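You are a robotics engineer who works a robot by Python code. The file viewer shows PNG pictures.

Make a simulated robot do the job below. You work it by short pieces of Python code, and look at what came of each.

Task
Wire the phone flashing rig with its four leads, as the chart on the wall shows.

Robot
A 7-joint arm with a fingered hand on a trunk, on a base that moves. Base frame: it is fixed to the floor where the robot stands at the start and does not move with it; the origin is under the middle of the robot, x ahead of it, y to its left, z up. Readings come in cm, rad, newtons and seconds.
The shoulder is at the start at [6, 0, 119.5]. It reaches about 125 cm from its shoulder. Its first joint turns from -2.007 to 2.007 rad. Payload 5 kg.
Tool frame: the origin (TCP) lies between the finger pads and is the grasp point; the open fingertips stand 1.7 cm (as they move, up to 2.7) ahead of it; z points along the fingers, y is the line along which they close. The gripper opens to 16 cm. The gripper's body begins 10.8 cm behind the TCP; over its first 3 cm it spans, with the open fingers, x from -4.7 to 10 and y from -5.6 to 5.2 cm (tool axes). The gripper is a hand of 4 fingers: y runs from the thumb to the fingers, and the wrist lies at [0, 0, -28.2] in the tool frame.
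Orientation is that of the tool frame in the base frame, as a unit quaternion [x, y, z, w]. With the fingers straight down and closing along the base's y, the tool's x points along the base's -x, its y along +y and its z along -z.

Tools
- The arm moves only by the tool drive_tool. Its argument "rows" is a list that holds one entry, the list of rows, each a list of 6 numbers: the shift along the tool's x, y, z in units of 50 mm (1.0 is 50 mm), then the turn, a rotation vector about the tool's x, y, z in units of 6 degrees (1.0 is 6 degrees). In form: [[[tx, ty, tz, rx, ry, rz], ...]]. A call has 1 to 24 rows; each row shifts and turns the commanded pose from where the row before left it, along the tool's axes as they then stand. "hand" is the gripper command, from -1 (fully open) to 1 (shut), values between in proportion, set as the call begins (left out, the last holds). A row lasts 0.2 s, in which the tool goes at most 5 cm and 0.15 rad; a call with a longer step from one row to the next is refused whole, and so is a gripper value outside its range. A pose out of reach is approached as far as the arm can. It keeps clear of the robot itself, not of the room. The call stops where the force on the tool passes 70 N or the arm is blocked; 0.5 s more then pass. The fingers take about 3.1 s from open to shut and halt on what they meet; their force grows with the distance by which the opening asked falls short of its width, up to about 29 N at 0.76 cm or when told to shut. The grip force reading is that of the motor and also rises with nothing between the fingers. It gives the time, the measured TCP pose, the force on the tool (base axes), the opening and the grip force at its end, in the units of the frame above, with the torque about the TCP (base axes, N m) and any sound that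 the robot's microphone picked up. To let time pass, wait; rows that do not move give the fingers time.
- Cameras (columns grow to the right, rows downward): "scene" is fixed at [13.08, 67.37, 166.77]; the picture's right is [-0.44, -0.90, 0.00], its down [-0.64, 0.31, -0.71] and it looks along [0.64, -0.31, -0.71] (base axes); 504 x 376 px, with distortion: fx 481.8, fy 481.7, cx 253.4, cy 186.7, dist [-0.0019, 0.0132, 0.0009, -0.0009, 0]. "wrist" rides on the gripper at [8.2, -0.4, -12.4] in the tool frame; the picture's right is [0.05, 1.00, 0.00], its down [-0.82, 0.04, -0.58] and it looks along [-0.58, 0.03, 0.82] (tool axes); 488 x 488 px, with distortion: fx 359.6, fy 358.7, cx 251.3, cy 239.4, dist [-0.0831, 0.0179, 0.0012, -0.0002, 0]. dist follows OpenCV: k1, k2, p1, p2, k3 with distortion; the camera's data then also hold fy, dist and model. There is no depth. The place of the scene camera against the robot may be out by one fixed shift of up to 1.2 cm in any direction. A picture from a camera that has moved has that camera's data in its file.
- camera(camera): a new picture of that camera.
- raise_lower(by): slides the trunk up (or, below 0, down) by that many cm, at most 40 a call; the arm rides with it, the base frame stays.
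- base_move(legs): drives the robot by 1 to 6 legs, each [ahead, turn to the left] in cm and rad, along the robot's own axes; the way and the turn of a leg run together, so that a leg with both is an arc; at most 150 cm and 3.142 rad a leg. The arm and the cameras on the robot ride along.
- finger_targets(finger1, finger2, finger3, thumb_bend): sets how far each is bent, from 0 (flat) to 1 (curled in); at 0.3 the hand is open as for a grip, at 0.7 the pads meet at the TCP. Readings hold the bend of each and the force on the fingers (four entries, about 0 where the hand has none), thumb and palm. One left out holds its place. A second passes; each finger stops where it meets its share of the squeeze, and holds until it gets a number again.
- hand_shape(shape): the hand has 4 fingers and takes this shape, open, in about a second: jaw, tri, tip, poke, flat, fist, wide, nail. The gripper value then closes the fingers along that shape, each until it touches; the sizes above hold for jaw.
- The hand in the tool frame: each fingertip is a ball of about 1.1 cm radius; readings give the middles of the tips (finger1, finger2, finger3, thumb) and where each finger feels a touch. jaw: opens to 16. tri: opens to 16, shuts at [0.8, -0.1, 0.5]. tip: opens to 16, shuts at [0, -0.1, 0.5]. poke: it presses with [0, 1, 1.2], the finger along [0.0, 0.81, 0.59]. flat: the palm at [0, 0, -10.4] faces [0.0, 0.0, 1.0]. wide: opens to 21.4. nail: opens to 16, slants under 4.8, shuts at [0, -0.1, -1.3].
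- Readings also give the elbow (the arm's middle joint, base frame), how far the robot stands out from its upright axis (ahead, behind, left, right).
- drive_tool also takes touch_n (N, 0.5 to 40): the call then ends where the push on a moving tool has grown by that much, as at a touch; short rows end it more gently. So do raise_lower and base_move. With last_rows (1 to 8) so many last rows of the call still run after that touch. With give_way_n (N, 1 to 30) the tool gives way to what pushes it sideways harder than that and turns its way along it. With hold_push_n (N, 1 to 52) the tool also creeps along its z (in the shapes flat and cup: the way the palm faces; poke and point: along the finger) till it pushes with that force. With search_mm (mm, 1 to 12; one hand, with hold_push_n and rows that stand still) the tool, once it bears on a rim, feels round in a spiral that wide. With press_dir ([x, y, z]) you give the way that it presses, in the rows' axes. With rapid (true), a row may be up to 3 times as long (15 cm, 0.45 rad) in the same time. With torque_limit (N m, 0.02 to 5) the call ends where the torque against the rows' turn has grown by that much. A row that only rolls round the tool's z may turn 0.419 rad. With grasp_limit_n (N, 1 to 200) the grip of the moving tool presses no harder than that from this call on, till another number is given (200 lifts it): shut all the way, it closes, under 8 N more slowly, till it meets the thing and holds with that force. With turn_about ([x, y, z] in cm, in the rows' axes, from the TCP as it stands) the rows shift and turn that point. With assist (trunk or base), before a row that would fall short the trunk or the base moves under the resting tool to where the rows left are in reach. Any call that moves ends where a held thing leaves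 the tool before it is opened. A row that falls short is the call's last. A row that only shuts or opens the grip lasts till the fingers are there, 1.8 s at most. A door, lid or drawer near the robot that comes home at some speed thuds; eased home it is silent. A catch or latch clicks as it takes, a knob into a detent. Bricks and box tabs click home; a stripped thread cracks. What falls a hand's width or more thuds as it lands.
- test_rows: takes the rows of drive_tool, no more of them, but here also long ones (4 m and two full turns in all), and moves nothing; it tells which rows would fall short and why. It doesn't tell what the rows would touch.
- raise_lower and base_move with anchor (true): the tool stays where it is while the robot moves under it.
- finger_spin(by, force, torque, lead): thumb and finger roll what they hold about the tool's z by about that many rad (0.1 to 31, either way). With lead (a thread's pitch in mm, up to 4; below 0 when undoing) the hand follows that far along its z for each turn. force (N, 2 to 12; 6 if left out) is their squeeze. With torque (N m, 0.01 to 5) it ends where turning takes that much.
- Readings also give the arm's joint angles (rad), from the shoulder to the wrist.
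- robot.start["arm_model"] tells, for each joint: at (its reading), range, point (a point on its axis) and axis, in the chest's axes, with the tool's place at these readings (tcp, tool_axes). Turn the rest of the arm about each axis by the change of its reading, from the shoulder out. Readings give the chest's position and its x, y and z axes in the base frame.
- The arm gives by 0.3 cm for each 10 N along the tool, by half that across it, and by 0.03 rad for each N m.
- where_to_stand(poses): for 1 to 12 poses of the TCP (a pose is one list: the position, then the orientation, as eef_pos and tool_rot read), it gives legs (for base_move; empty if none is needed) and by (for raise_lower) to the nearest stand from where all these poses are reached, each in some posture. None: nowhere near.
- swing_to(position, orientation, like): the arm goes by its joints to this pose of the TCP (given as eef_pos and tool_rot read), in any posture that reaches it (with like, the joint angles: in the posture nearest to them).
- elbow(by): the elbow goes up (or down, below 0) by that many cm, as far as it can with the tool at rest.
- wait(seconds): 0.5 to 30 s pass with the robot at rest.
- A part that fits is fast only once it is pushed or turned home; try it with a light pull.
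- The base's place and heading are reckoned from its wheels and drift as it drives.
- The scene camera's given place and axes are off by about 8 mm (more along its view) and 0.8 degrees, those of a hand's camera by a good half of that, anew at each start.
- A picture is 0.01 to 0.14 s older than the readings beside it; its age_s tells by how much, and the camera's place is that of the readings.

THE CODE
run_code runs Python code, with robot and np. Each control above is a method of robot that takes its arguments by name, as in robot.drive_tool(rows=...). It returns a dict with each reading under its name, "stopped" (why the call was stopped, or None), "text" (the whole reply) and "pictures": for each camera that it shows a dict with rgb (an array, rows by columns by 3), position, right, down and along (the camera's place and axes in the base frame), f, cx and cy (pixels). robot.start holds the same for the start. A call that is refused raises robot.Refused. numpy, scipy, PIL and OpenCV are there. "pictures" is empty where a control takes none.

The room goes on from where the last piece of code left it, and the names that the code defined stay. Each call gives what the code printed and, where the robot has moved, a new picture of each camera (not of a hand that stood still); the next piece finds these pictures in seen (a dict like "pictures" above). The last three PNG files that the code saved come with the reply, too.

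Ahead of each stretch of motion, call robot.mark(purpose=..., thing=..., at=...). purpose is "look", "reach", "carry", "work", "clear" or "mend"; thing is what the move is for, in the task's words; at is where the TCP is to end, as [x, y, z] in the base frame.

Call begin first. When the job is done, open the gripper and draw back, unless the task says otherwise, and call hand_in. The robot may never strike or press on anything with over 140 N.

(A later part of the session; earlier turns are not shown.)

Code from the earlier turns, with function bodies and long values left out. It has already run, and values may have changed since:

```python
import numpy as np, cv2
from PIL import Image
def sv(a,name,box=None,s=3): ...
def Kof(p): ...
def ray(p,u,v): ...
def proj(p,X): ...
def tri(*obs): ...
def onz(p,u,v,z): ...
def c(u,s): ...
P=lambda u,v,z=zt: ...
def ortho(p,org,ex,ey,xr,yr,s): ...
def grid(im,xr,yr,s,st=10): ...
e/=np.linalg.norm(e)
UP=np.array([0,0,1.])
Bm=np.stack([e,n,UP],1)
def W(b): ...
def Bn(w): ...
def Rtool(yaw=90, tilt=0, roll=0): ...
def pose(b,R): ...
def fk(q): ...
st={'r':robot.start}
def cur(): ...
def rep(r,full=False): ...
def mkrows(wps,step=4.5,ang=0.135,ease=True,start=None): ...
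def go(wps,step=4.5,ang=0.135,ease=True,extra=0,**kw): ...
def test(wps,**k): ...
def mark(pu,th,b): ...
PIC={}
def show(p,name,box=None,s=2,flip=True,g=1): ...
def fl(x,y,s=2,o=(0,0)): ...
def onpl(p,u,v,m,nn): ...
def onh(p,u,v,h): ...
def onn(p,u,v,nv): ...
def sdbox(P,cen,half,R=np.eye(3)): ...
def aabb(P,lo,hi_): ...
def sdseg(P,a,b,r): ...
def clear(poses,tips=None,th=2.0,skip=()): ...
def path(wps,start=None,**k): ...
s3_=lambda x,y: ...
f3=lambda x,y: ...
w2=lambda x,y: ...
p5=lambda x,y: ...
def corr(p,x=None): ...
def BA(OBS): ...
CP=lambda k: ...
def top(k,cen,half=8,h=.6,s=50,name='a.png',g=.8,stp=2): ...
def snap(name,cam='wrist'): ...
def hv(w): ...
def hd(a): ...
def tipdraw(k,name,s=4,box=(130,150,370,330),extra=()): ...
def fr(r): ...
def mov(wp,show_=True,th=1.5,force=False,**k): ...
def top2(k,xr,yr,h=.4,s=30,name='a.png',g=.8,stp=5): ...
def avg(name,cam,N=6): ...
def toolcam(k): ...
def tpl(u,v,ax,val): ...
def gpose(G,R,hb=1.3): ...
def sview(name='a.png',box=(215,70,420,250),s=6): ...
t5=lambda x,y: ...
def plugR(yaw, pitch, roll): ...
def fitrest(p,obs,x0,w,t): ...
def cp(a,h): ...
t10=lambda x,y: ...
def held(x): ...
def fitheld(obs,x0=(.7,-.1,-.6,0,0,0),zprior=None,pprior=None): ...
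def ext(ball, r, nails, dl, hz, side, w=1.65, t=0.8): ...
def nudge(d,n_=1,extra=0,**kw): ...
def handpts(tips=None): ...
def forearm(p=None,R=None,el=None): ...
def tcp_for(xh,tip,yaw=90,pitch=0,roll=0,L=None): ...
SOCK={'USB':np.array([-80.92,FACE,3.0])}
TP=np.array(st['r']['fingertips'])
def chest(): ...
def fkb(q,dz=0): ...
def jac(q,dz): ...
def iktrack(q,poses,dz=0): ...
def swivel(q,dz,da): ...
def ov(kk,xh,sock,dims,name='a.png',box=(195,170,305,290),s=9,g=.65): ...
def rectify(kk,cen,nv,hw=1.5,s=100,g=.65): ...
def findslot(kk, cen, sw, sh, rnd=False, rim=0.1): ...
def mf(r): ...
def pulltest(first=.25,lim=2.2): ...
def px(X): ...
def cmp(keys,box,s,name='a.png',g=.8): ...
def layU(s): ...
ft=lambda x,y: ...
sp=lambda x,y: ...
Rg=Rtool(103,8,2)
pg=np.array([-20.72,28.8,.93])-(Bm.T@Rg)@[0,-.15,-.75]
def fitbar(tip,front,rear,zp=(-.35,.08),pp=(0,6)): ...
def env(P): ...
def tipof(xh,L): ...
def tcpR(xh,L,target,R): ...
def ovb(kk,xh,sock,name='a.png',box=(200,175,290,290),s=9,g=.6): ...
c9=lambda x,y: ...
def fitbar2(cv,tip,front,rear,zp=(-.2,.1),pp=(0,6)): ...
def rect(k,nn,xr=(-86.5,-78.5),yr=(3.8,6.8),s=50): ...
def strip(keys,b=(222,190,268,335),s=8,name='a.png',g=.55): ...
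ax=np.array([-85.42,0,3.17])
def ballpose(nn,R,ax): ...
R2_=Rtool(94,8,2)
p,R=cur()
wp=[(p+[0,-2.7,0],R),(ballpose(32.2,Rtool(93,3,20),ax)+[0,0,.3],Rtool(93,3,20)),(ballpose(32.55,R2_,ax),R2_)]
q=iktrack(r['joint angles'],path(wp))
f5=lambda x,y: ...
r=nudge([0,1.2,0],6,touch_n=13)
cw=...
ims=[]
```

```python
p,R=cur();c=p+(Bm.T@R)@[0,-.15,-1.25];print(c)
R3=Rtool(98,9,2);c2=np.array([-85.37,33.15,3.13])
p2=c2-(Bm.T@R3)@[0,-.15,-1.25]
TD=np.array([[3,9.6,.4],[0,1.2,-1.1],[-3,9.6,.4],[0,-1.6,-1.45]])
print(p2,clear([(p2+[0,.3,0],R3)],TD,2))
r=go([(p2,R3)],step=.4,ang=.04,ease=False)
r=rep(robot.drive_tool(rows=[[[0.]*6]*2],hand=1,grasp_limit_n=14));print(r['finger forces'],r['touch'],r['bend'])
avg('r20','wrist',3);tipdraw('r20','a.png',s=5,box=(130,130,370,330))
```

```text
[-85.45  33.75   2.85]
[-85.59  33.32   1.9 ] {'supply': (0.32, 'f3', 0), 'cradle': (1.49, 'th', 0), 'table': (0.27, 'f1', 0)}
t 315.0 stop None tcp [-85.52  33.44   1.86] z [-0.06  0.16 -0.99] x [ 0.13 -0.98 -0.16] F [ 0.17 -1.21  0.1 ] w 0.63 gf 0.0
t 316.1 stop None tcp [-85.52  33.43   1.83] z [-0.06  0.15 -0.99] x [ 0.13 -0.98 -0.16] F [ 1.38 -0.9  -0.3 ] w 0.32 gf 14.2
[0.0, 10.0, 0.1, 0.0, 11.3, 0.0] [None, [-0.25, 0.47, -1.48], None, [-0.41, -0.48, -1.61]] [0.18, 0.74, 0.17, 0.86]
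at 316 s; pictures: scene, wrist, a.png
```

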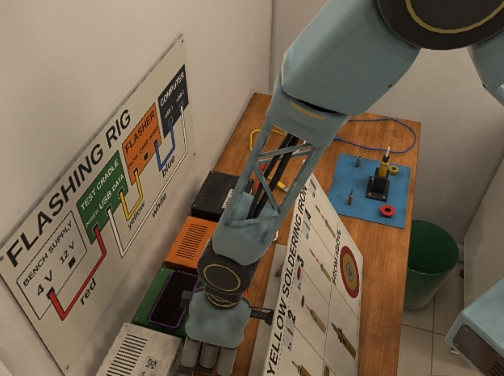

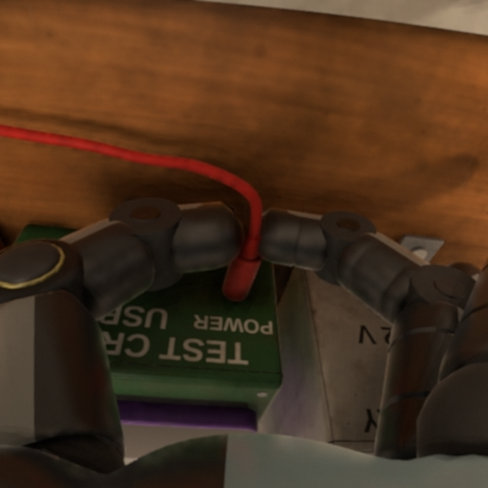

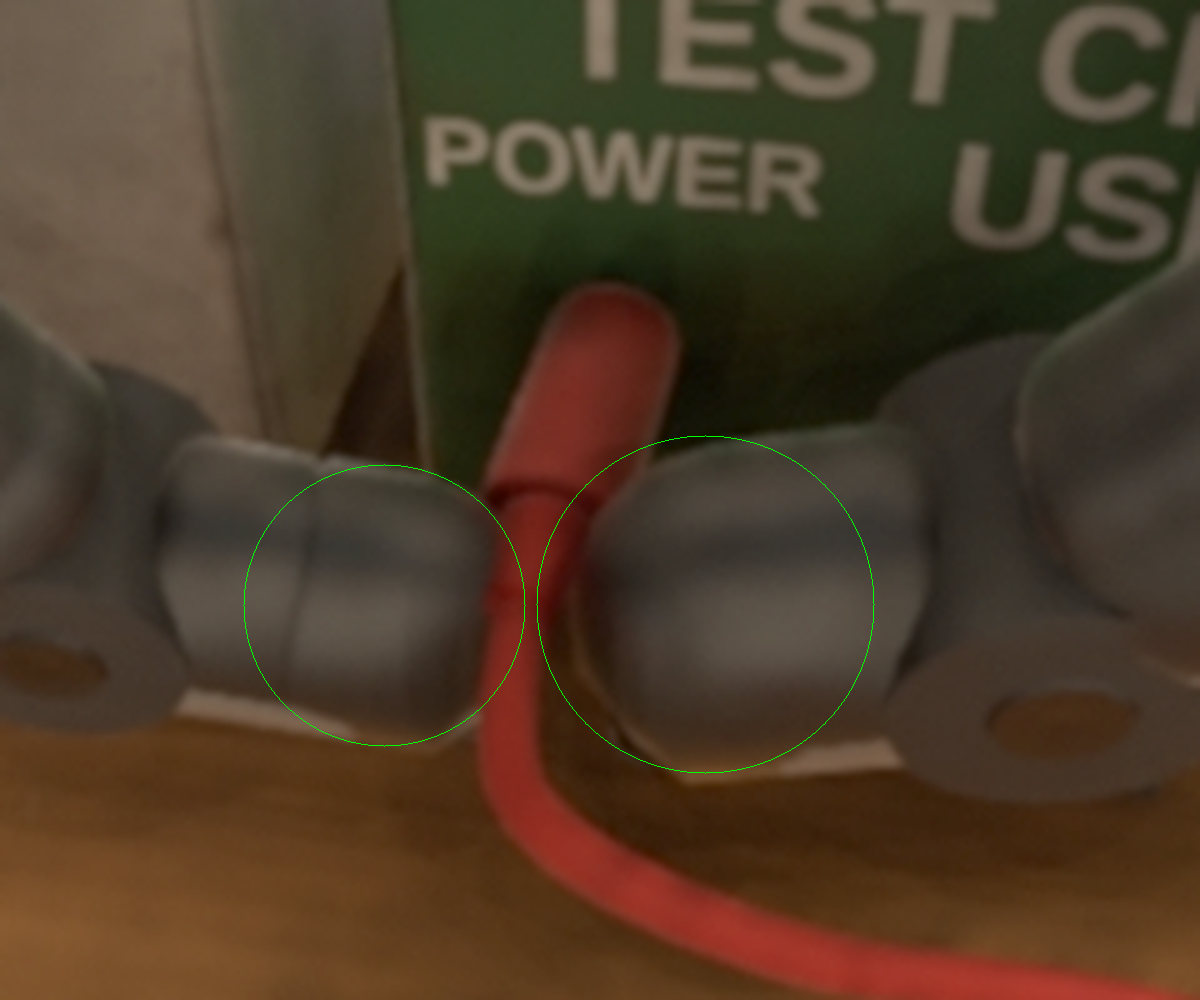

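```python
r=nudge([.15,.05,-.25],1)
r=nudge([0,.7,0],5,touch_n=12)
print(r['finger forces'],r['touch'],r['bend'])
avg('r21','wrist',5);tipdraw('r21','a.png',s=5,box=(130,130,370,330))
ims=[]
for k in ('r18','r20','r21'):
    xr,yr=(-87.5,-79.5),(1,6.5);im=ortho(CP(k),W((0,36.7,0)),e,UP,xr,yr,55);im=(255*(im/255.)**.55).astype(np.uint8);ims.append(grid(im,xr,yr,55,1))
Image.fromarray(np.hstack(ims)).save('b.png')
```

```text
t 316.8 stop None tcp [-85.3   33.42   1.65] z [-0.06  0.15 -0.99] x [ 0.13 -0.98 -0.16] F [ 0.8 -1.3  1.1] w 0.36 gf 13.3
t 318.2 stop None tcp [-85.37  33.72   1.76] z [-0.06  0.15 -0.99] x [ 0.13 -0.98 -0.16] F [  0.23 -10.69   0.7 ] w 0.36 gf 14.1
heard snap
[0.1, 14.0, 0.0, 0.1, 13.0, 0.0] [None, [-0.3, 0.5, -1.43], None, [-0.43, -0.45, -1.61]] [0.27, 0.74, 0.27, 0.86]
at 318 s; pictures: scene, wrist, a.png, b.png
```

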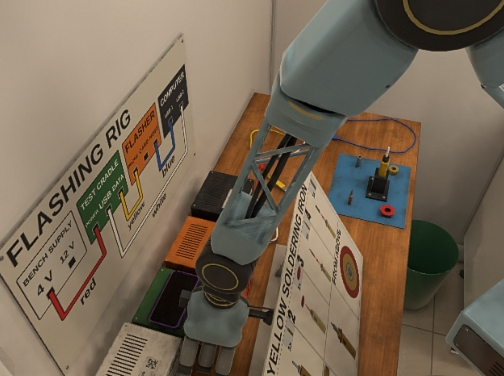

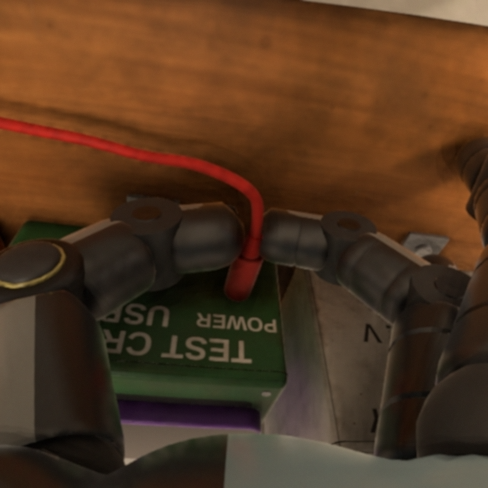

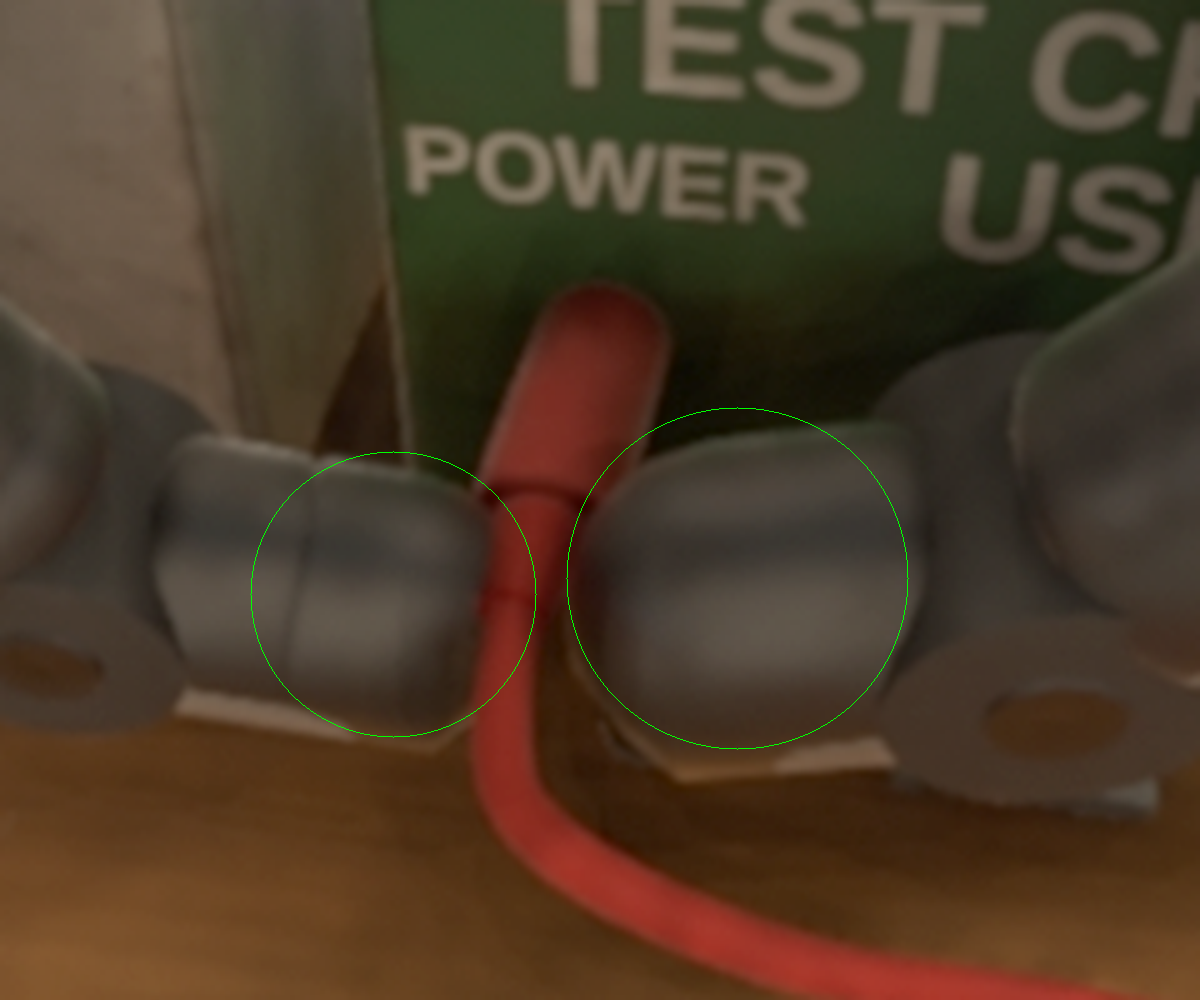

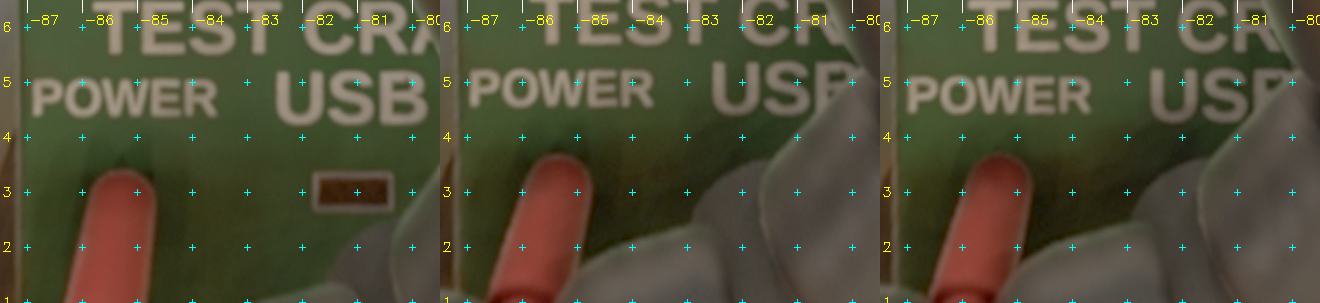

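```python
r=pulltest(first=.45,lim=2.0)
print(r['finger forces'],r['touch'])
avg('r22','wrist',4)
ims=[]
for k in ('r21','r22'):
    xr,yr=(-87.5,-79.5),(1,6.5);im=ortho(CP(k),W((0,36.7,0)),e,UP,xr,yr,55);im=(255*(im/255.)**.55).astype(np.uint8);ims.append(grid(im,xr,yr,55,1))
Image.fromarray(np.hstack(ims)).save('b.png')
```

```text
t 319.1 stop None tcp [-85.21  33.59   1.78] z [-0.06  0.16 -0.99] x [ 0.13 -0.98 -0.16] F [ 0.6  -0.94  0.6 ] w 0.34 gf 14.3
mean [ 0.83 -0.95 -0.01]
t 319.8 stop None tcp [-85.24  33.55   1.75] z [-0.06  0.15 -0.99] x [ 0.13 -0.98 -0.16] F [1.84 1.84 1.  ] w 0.36 gf 13.6
mean [1.61 1.78 0.49]
t 320.6 stop None tcp [-85.44  33.62   1.76] z [-0.06  0.15 -0.99] x [ 0.13 -0.98 -0.16] F [2.33 1.75 0.2 ] w 0.35 gf 14.1
mean [ 1.83  2.48 -0.08]
[0.1, 9.3, 0.0, 0.1, 10.9, 0.0] [None, [-0.28, 0.43, -1.6], None, [-0.49, -0.54, -1.56]]
at 321 s; pictures: scene, wrist, b.png
```

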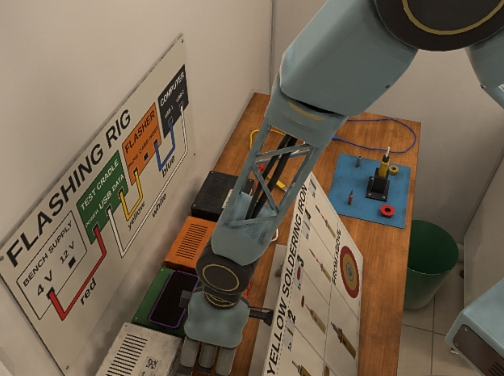

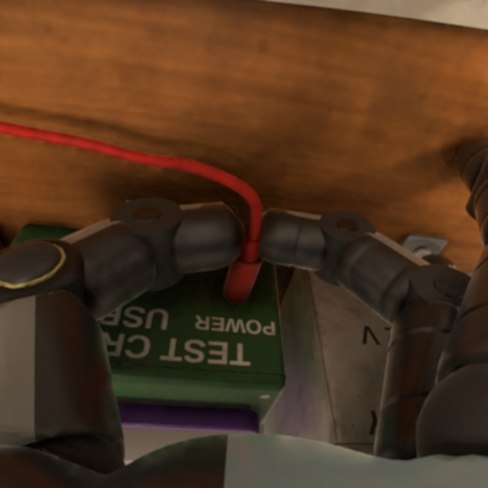

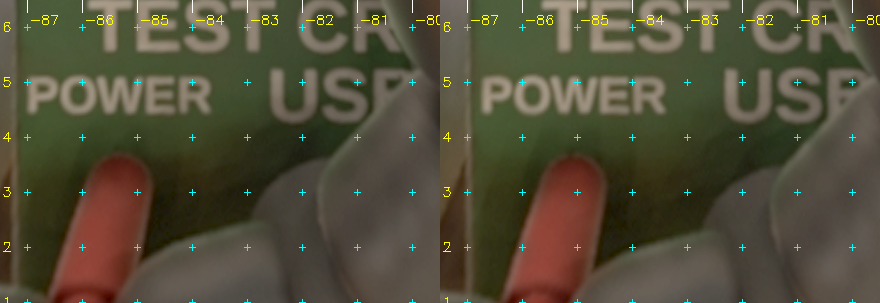

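```python
mark('clear','red lead plug in POWER',(-82,34,11))
r=rep(robot.drive_tool(rows=[[[0.]*6]*2],hand=hv(2.6)))
p,R=cur()
wp=[(p+[0,-.4,3],Rtool(98,5,4)),(np.array([-84,33.3,8.5]),Rtool(98,-3,10)),(np.array([-76,35.3,13]),Rtool(95,-5,6)),(np.array([-58,35.5,16]),Rtool(85,-5,2)),(np.array([-41,33.5,15]),Rtool(55,-3,2))]
print(clear(path(wp,step=3,ang=.12),None,2))
mark('reach','red lead, second plug',(-38,36,.2))
r=mov(wp,step=3.2,ang=.12)
avg('h6','wrist',6);avg('sh21','scene',5)
top2('h6',(-52,-20),(24,51),h=0.6,s=36,name='a.png')
cmp(['sh21'],(170,110,340,360),4,'b.png')
```

```text
t 322.0 stop None tcp [-85.46  33.5    1.73] z [-0.06  0.15 -0.99] x [ 0.13 -0.98 -0.16] F [-1.29 -0.38  0.4 ] w 2.7 gf 0.1
{'supply': (1.06, 'f3', 5), 'cradle': (1.59, 'th', 0), 'table': (1.88, 'th', 0), 'board': (1.84, 'cam', 12)}
clear {'supply': (1.04, 'f3', 5)}
t 326.1 stop None tcp [-40.84  33.46  15.02] z [-0.06 -0.02 -1.  ] x [-0.58 -0.82  0.05] F [-0.14  0.15  0.2 ] w 2.7 gf 0.0
at 326 s; pictures: scene, wrist, a.png, b.png
```

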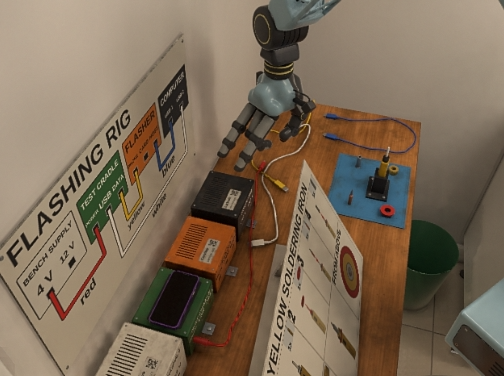

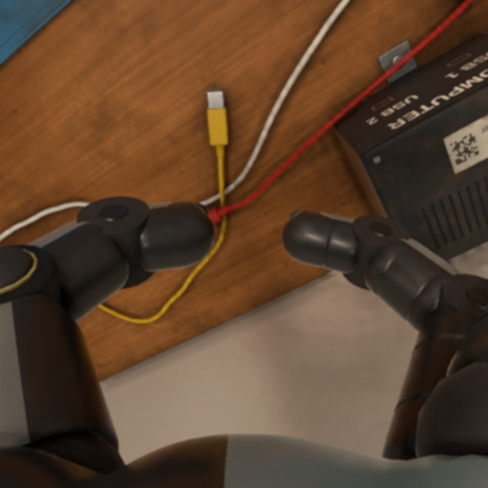

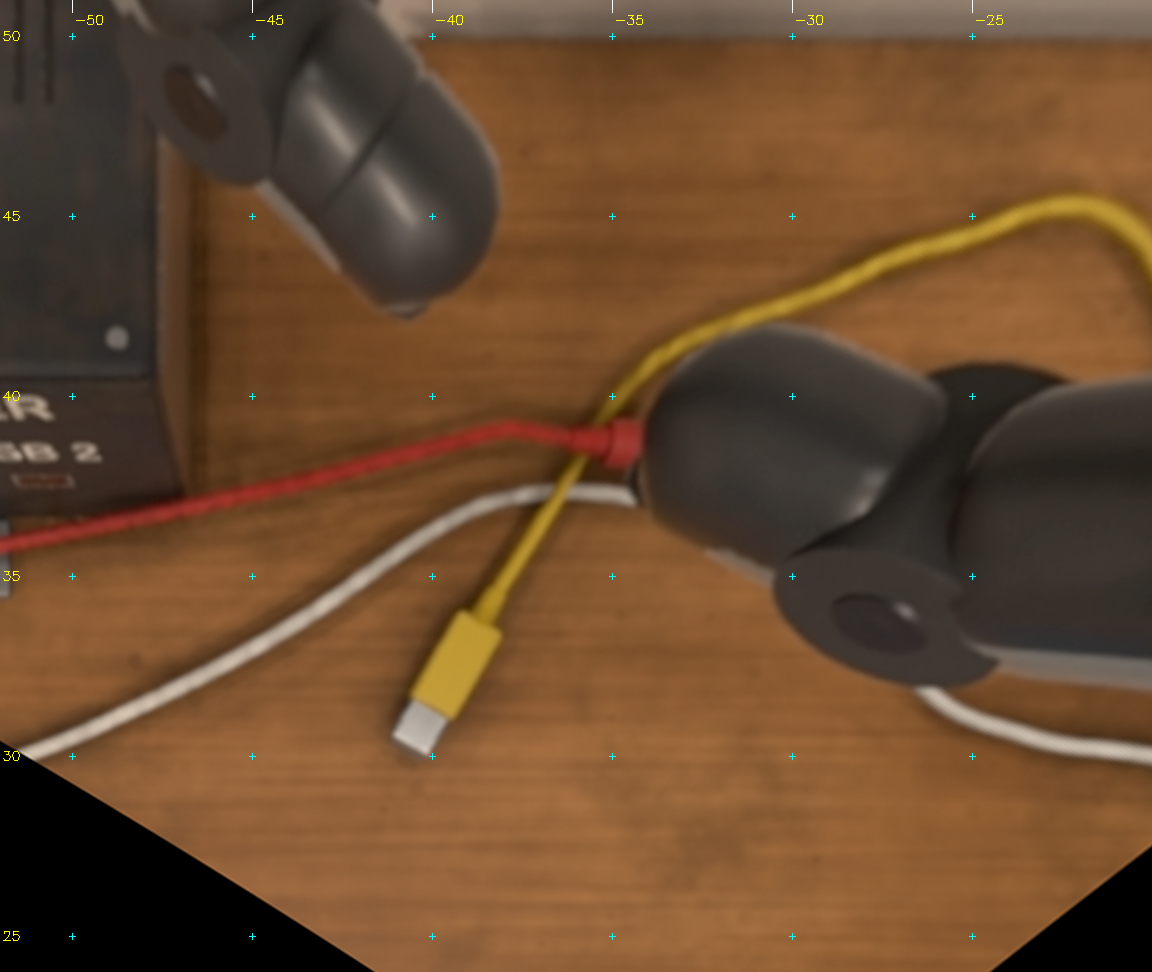

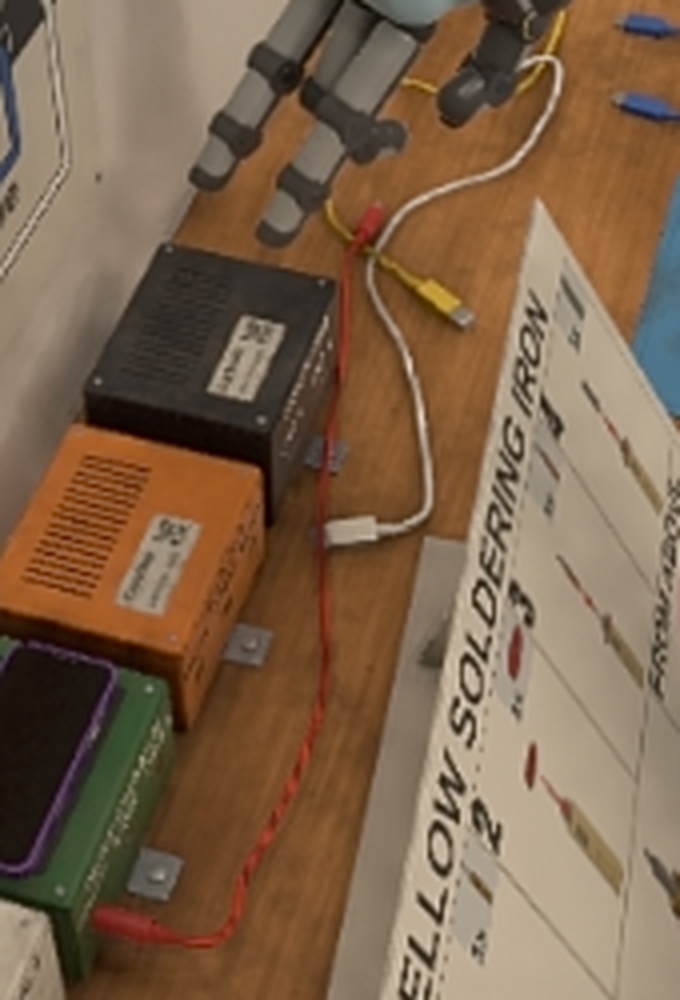

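```python
wp=[(np.array([-35.2,36.8,5.5]),Rtool(0,0,6))]
r=mov(wp,step=3,ang=.13,hand=hv(2.0))
avg('r23','wrist',6);avg('sh22','scene',5)
top('r23',(-34,38),5,h=.7,s=90,name='b.png',stp=1)
tipdraw('r23','c.png',s=5,box=(130,170,370,400))
cmp(['sh21'],(250,150,290,190),22,'a.png')
```

```text
clear {'wall': (0.77, 'f1', 27)}
t 328.3 stop None tcp [-35.32  36.8    5.43] z [-0.    0.1  -0.99] x [-1. -0.  0.] F [ 0.83 -0.6  -0.2 ] w 1.95 gf 0.1
at 328 s; pictures: scene, wrist, b.png, c.png, a.png
```

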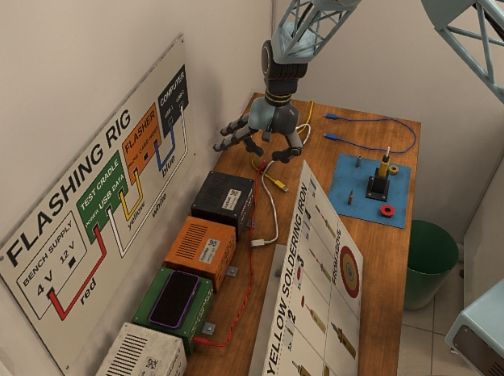

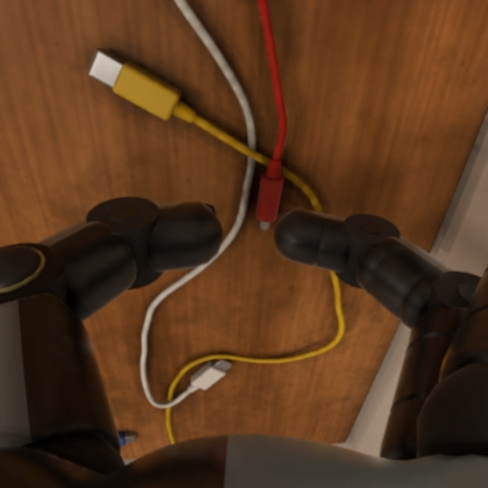

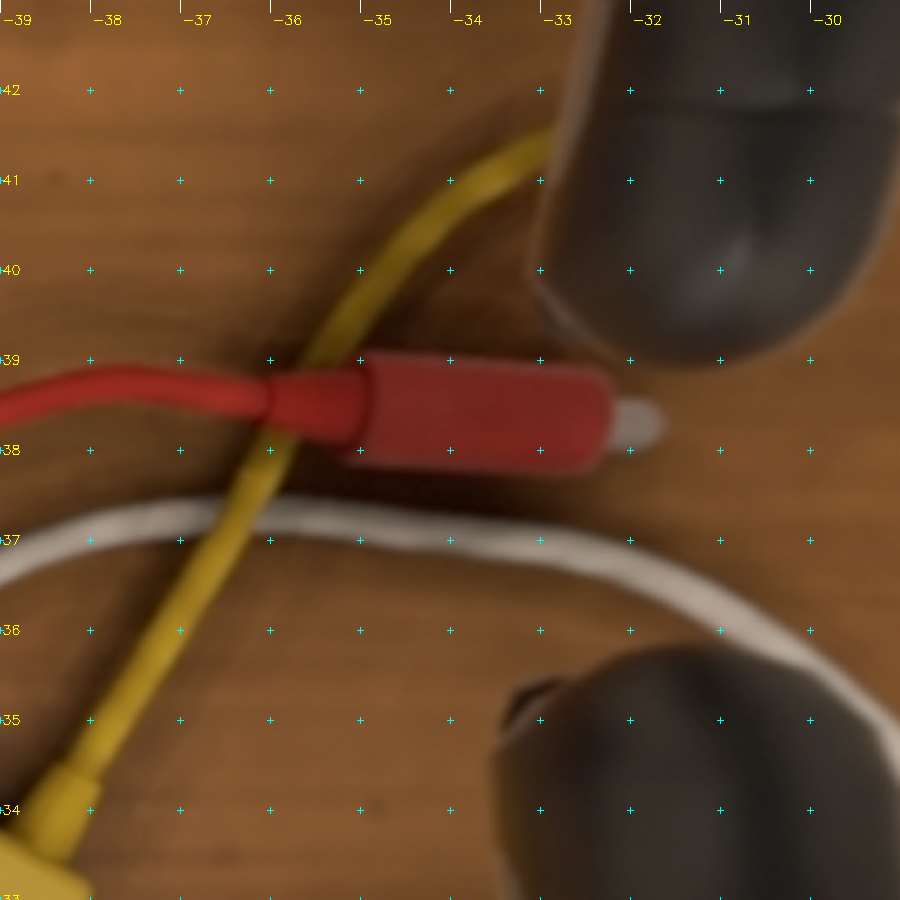

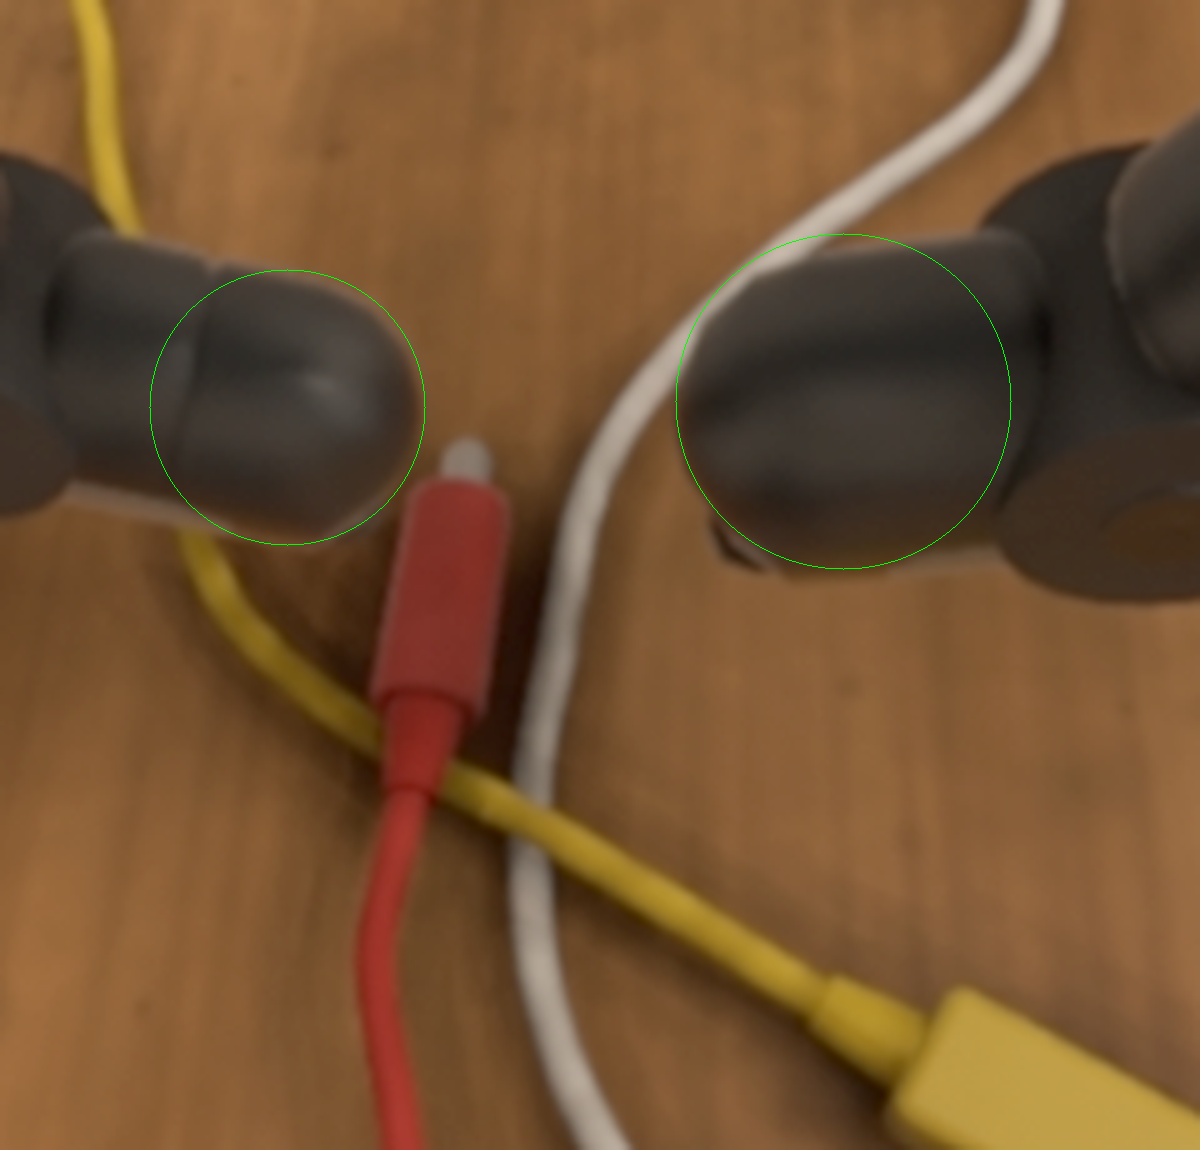

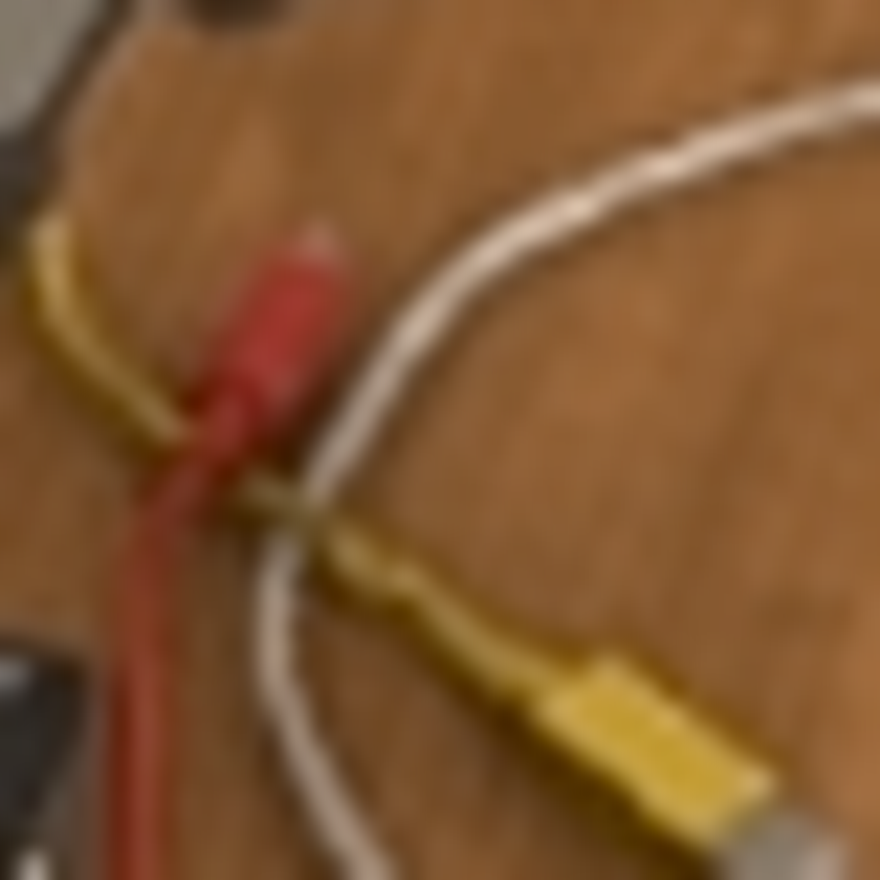

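```python
f5b=lambda x,y:fl(x,y,5,(130,170))
cw=CP('r23');c2_=CP('h6');cs=CP('sh21');sp=lambda x,y:(250+(x+.5)/22-.5,150+(y+.5)/22-.5)
for nm,uv,us in (('rear',(428,715),(238,392)),('tip',(466,462),(316,245)),('boot',(411,800),(205,455))):
    X,er=tri((cw,*f5b(*uv)),(cs,*sp(*us)));print(nm,Bn(X),er,[onh(cw,*f5b(*uv),h) for h in (.6,1.1)])
r=rep(robot.finger_targets(finger1=.17,finger3=.17));print(r['bend'],r['fingertips'])
Rg=Rtool(-3,-9,6);pg=np.array([-34.5,38.4,.95])-(Bm.T@Rg)@[0,-.15,-.45];print(pg,clear([(pg,Rg)],None,2))
```

```text
Traceback (most recent call last):
  File "code150", line 4, in <module>
    X,er=tri((cw,*f5b(*uv)),(cs,*sp(*us)));print(nm,Bn(X),er,[onh(cw,*f5b(*uv),h) for h in (.6,1.1)])
                  ~~~^^^^^
  File "code150", line 1, in <lambda>
    f5b=lambda x,y:fl(x,y,5,(130,170))
                   ~~^^^^^^^^^^^^^^^^^
  File "code9", line 2, in fl
    def fl(x,y,s=2,o=(0,0)): return 487-(c(x,s)+o[0]),487-(c(y,s)+o[1])
                                         ~^^^^^
TypeError: 'numpy.ndarray' object is not callable
at 328 s; pictures: none, as the robot has not moved
```

```python
def fl(x,y,s=2,o=(0,0)): return 487-((x+.5)/s-.5+o[0]),487-((y+.5)/s-.5+o[1])
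def c(x,s): return (x+.5)/s-.5
for nm,uv,us in (('rear',(428,715),(238,392)),('tip',(466,462),(316,245)),('boot',(411,800),(205,455))):
    X,er=tri((cw,*f5b(*uv)),(cs,*sp(*us)));print(nm,Bn(X),er,[onh(cw,*f5b(*uv),h) for h in (.6,1.1)])
r=rep(robot.finger_targets(finger1=.17,finger3=.17));print(r['bend'],r['fingertips'])
Rg=Rtool(-3,-9,6);pg=np.array([-34.5,38.4,.95])-(Bm.T@Rg)@[0,-.15,-.45];print(pg,clear([(pg,Rg)],None,2))
```

```text
rear [-35.65  38.37   1.68] [0.11, 0.11] [array([-35.13,  38.46,   0.6 ]), array([-35.36,  38.36,   1.1 ])]
tip [-32.26  38.35   1.1 ] [0.15, 0.15] [array([-31.9,  38.3,   0.6]), array([-32.23,  38.21,   1.1 ])]
boot [-36.39  38.54   1.29] [0.12, 0.12] [array([-36.1 ,  38.55,   0.6 ]), array([-36.31,  38.46,   1.1 ])]
t 329.5 stop None tcp [-35.34  36.8    5.45] z [-0.    0.1  -0.99] x [-1. -0.  0.] F [ 0.53  0.9  -1.3 ] w 12.61 gf 0.0
[0.09, 0.7, 0.17, 0.56] [[3.03, 11.49, -0.68], [0.01, 1.98, -1.04], [-2.95, 10.67, -0.18], [-0.01, -2.32, -1.45]]
[-34.56  38.6    0.52] {'table': (0.26, 'f3', 0), 'wall': (-0.24, 'f1', 0)}
at 329 s; pictures: scene, wrist
```

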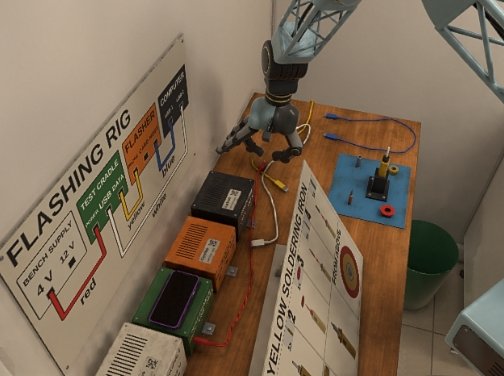

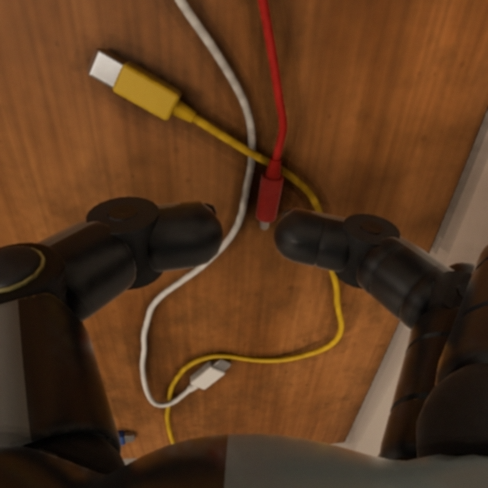

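```python
r=rep(robot.finger_targets(finger1=.24));print(r['bend'],r['fingertips'])
print(clear([(pg,Rg)],None,2))
r=mov([(pg+[0,-.1,1.6],Rg)],step=1.5,ang=.08)
if r:
    avg('r24','wrist',3);tipdraw('r24','a.png',s=5)
    top('r24',(-34,38),4,h=.9,s=90,name='b.png',stp=1)
```

```text
t 330.7 stop None tcp [-35.34  36.8    5.44] z [-0.    0.1  -0.99] x [-1. -0.  0.] F [-0.33  0.51 -0.4 ] w 11.86 gf 0.1
[0.16, 0.7, 0.17, 0.56] [[3.0, 10.72, -0.09], [0.01, 1.98, -1.04], [-3.02, 10.67, -0.09], [-0.01, -2.32, -1.45]]
{'table': (0.16, 'f3', 0), 'wall': (0.46, 'f1', 0)}
clear {'wall': (0.56, 'f1', 12)}
t 332.0 stop None tcp [-34.52  38.61   2.08] z [-0.15  0.11 -0.98] x [-0.99  0.04  0.15] F [-0.75  0.67  0.2 ] w 12.32 gf 0.1
at 332 s; pictures: scene, wrist, a.png, b.png
```

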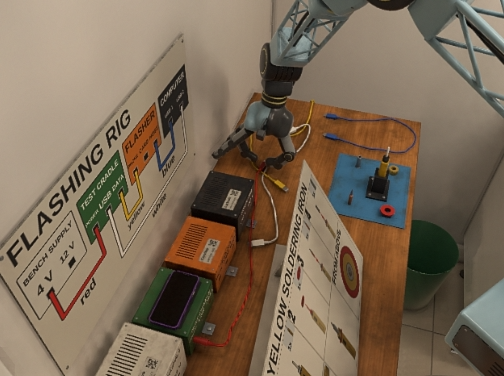

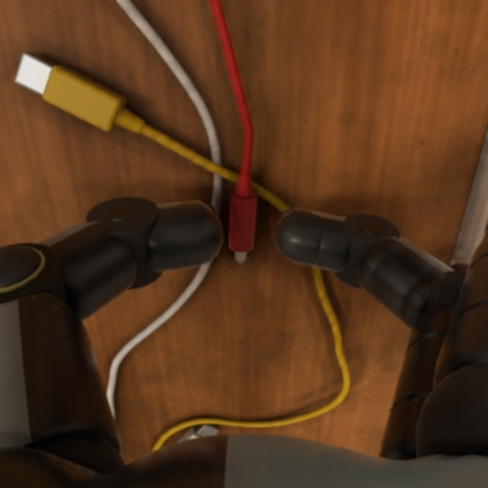

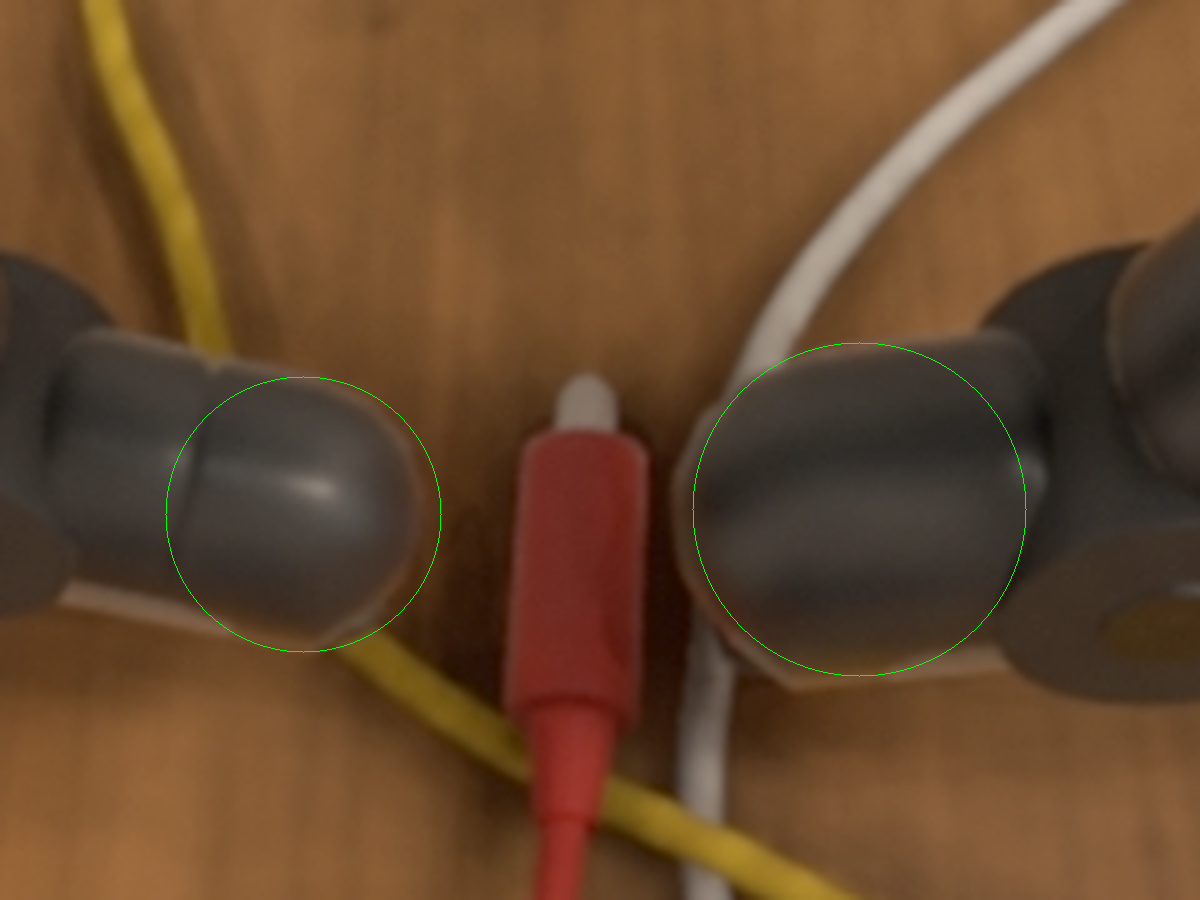

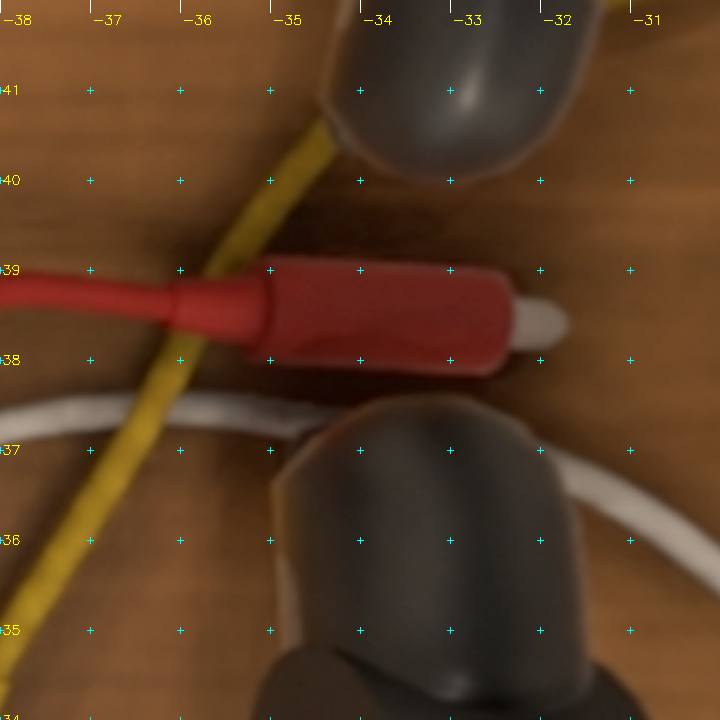

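```python
pg=np.array([-34.5,38.72,.52])
r=go([(pg+[0,0,.4],Rg),(pg+[0,0,-.15],Rg)],step=.5,ease=False,touch_n=2.2)
print(r['finger forces'],r['touch'])
snap('r25','wrist');tipdraw('r25','a.png',s=4)
```

```text
t 333.2 stop None tcp [-34.49  38.78   0.39] z [-0.15  0.12 -0.98] x [-0.99  0.03  0.15] F [-1.01 -0.39  1.3 ] w 11.98 gf 0.0
Traceback (most recent call last):
  File "code153", line 3, in <module>
    print(r['finger forces'],r['touch'])
                             ~^^^^^^^^^
KeyError: 'touch'
at 333 s; pictures: scene, wrist
```

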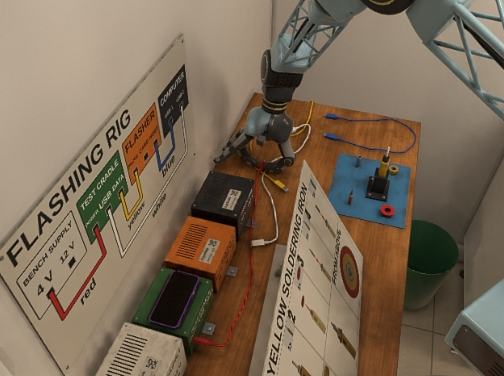

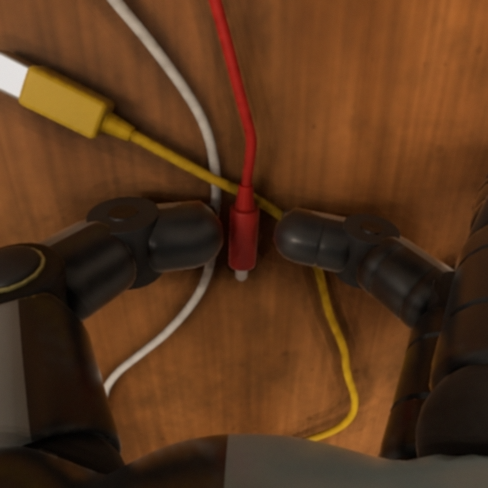

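```python
r=rep(robot.drive_tool(rows=[[[0.]*6]*3],hand=1,grasp_limit_n=12))
print(r['finger forces'],r['fingertips'],r['bend'],r.get('touch'))
snap('r26','wrist');tipdraw('r26','a.png',s=4)
if r['finger forces'][1]>2:
    mark('carry','red lead plug to 4 V',(-97.8,33,3))
    p,R=cur();r=go([(p+[-.2,-.25,1],None),(p+[-1,-1.3,3.2],None)],step=.9,ease=False)
    print(r['finger forces'],r['fingertips'],r['bend'])
    avg('r27','wrist',3);show(PIC['r27'],'b.png',(195,190,295,310),10,g=.7)
```

```text
t 335.2 stop None tcp [-34.48  38.78   0.4 ] z [-0.15  0.12 -0.98] x [-0.99  0.03  0.15] F [0.08 0.35 0.3 ] w 0.35 gf 10.1
[0.0, 7.3, 0.1, 0.1, 7.4, 0.0] [[2.98, 10.78, -0.21], [-0.04, 1.06, -1.23], [-2.93, 10.88, -0.34], [0.01, -1.59, -1.37]] [0.16, 0.74, 0.16, 0.59] [None, [0.31, 0.27, -0.52], None, [0.29, -0.71, -0.48]]
t 336.6 stop None tcp [-35.66  37.52   3.43] z [-0.15  0.12 -0.98] x [-0.99  0.03  0.15] F [ 0.48 -0.37 -0.5 ] w 0.24 gf 12.2
[0.1, 10.5, 0.0, 0.0, 11.0, 0.0] [[2.98, 9.63, 0.41], [-0.02, 1.12, -1.12], [-3.01, 9.47, 0.41], [0.01, -1.59, -1.37]] [0.26, 0.74, 0.27, 0.86]
at 337 s; pictures: scene, wrist, a.png, b.png
```

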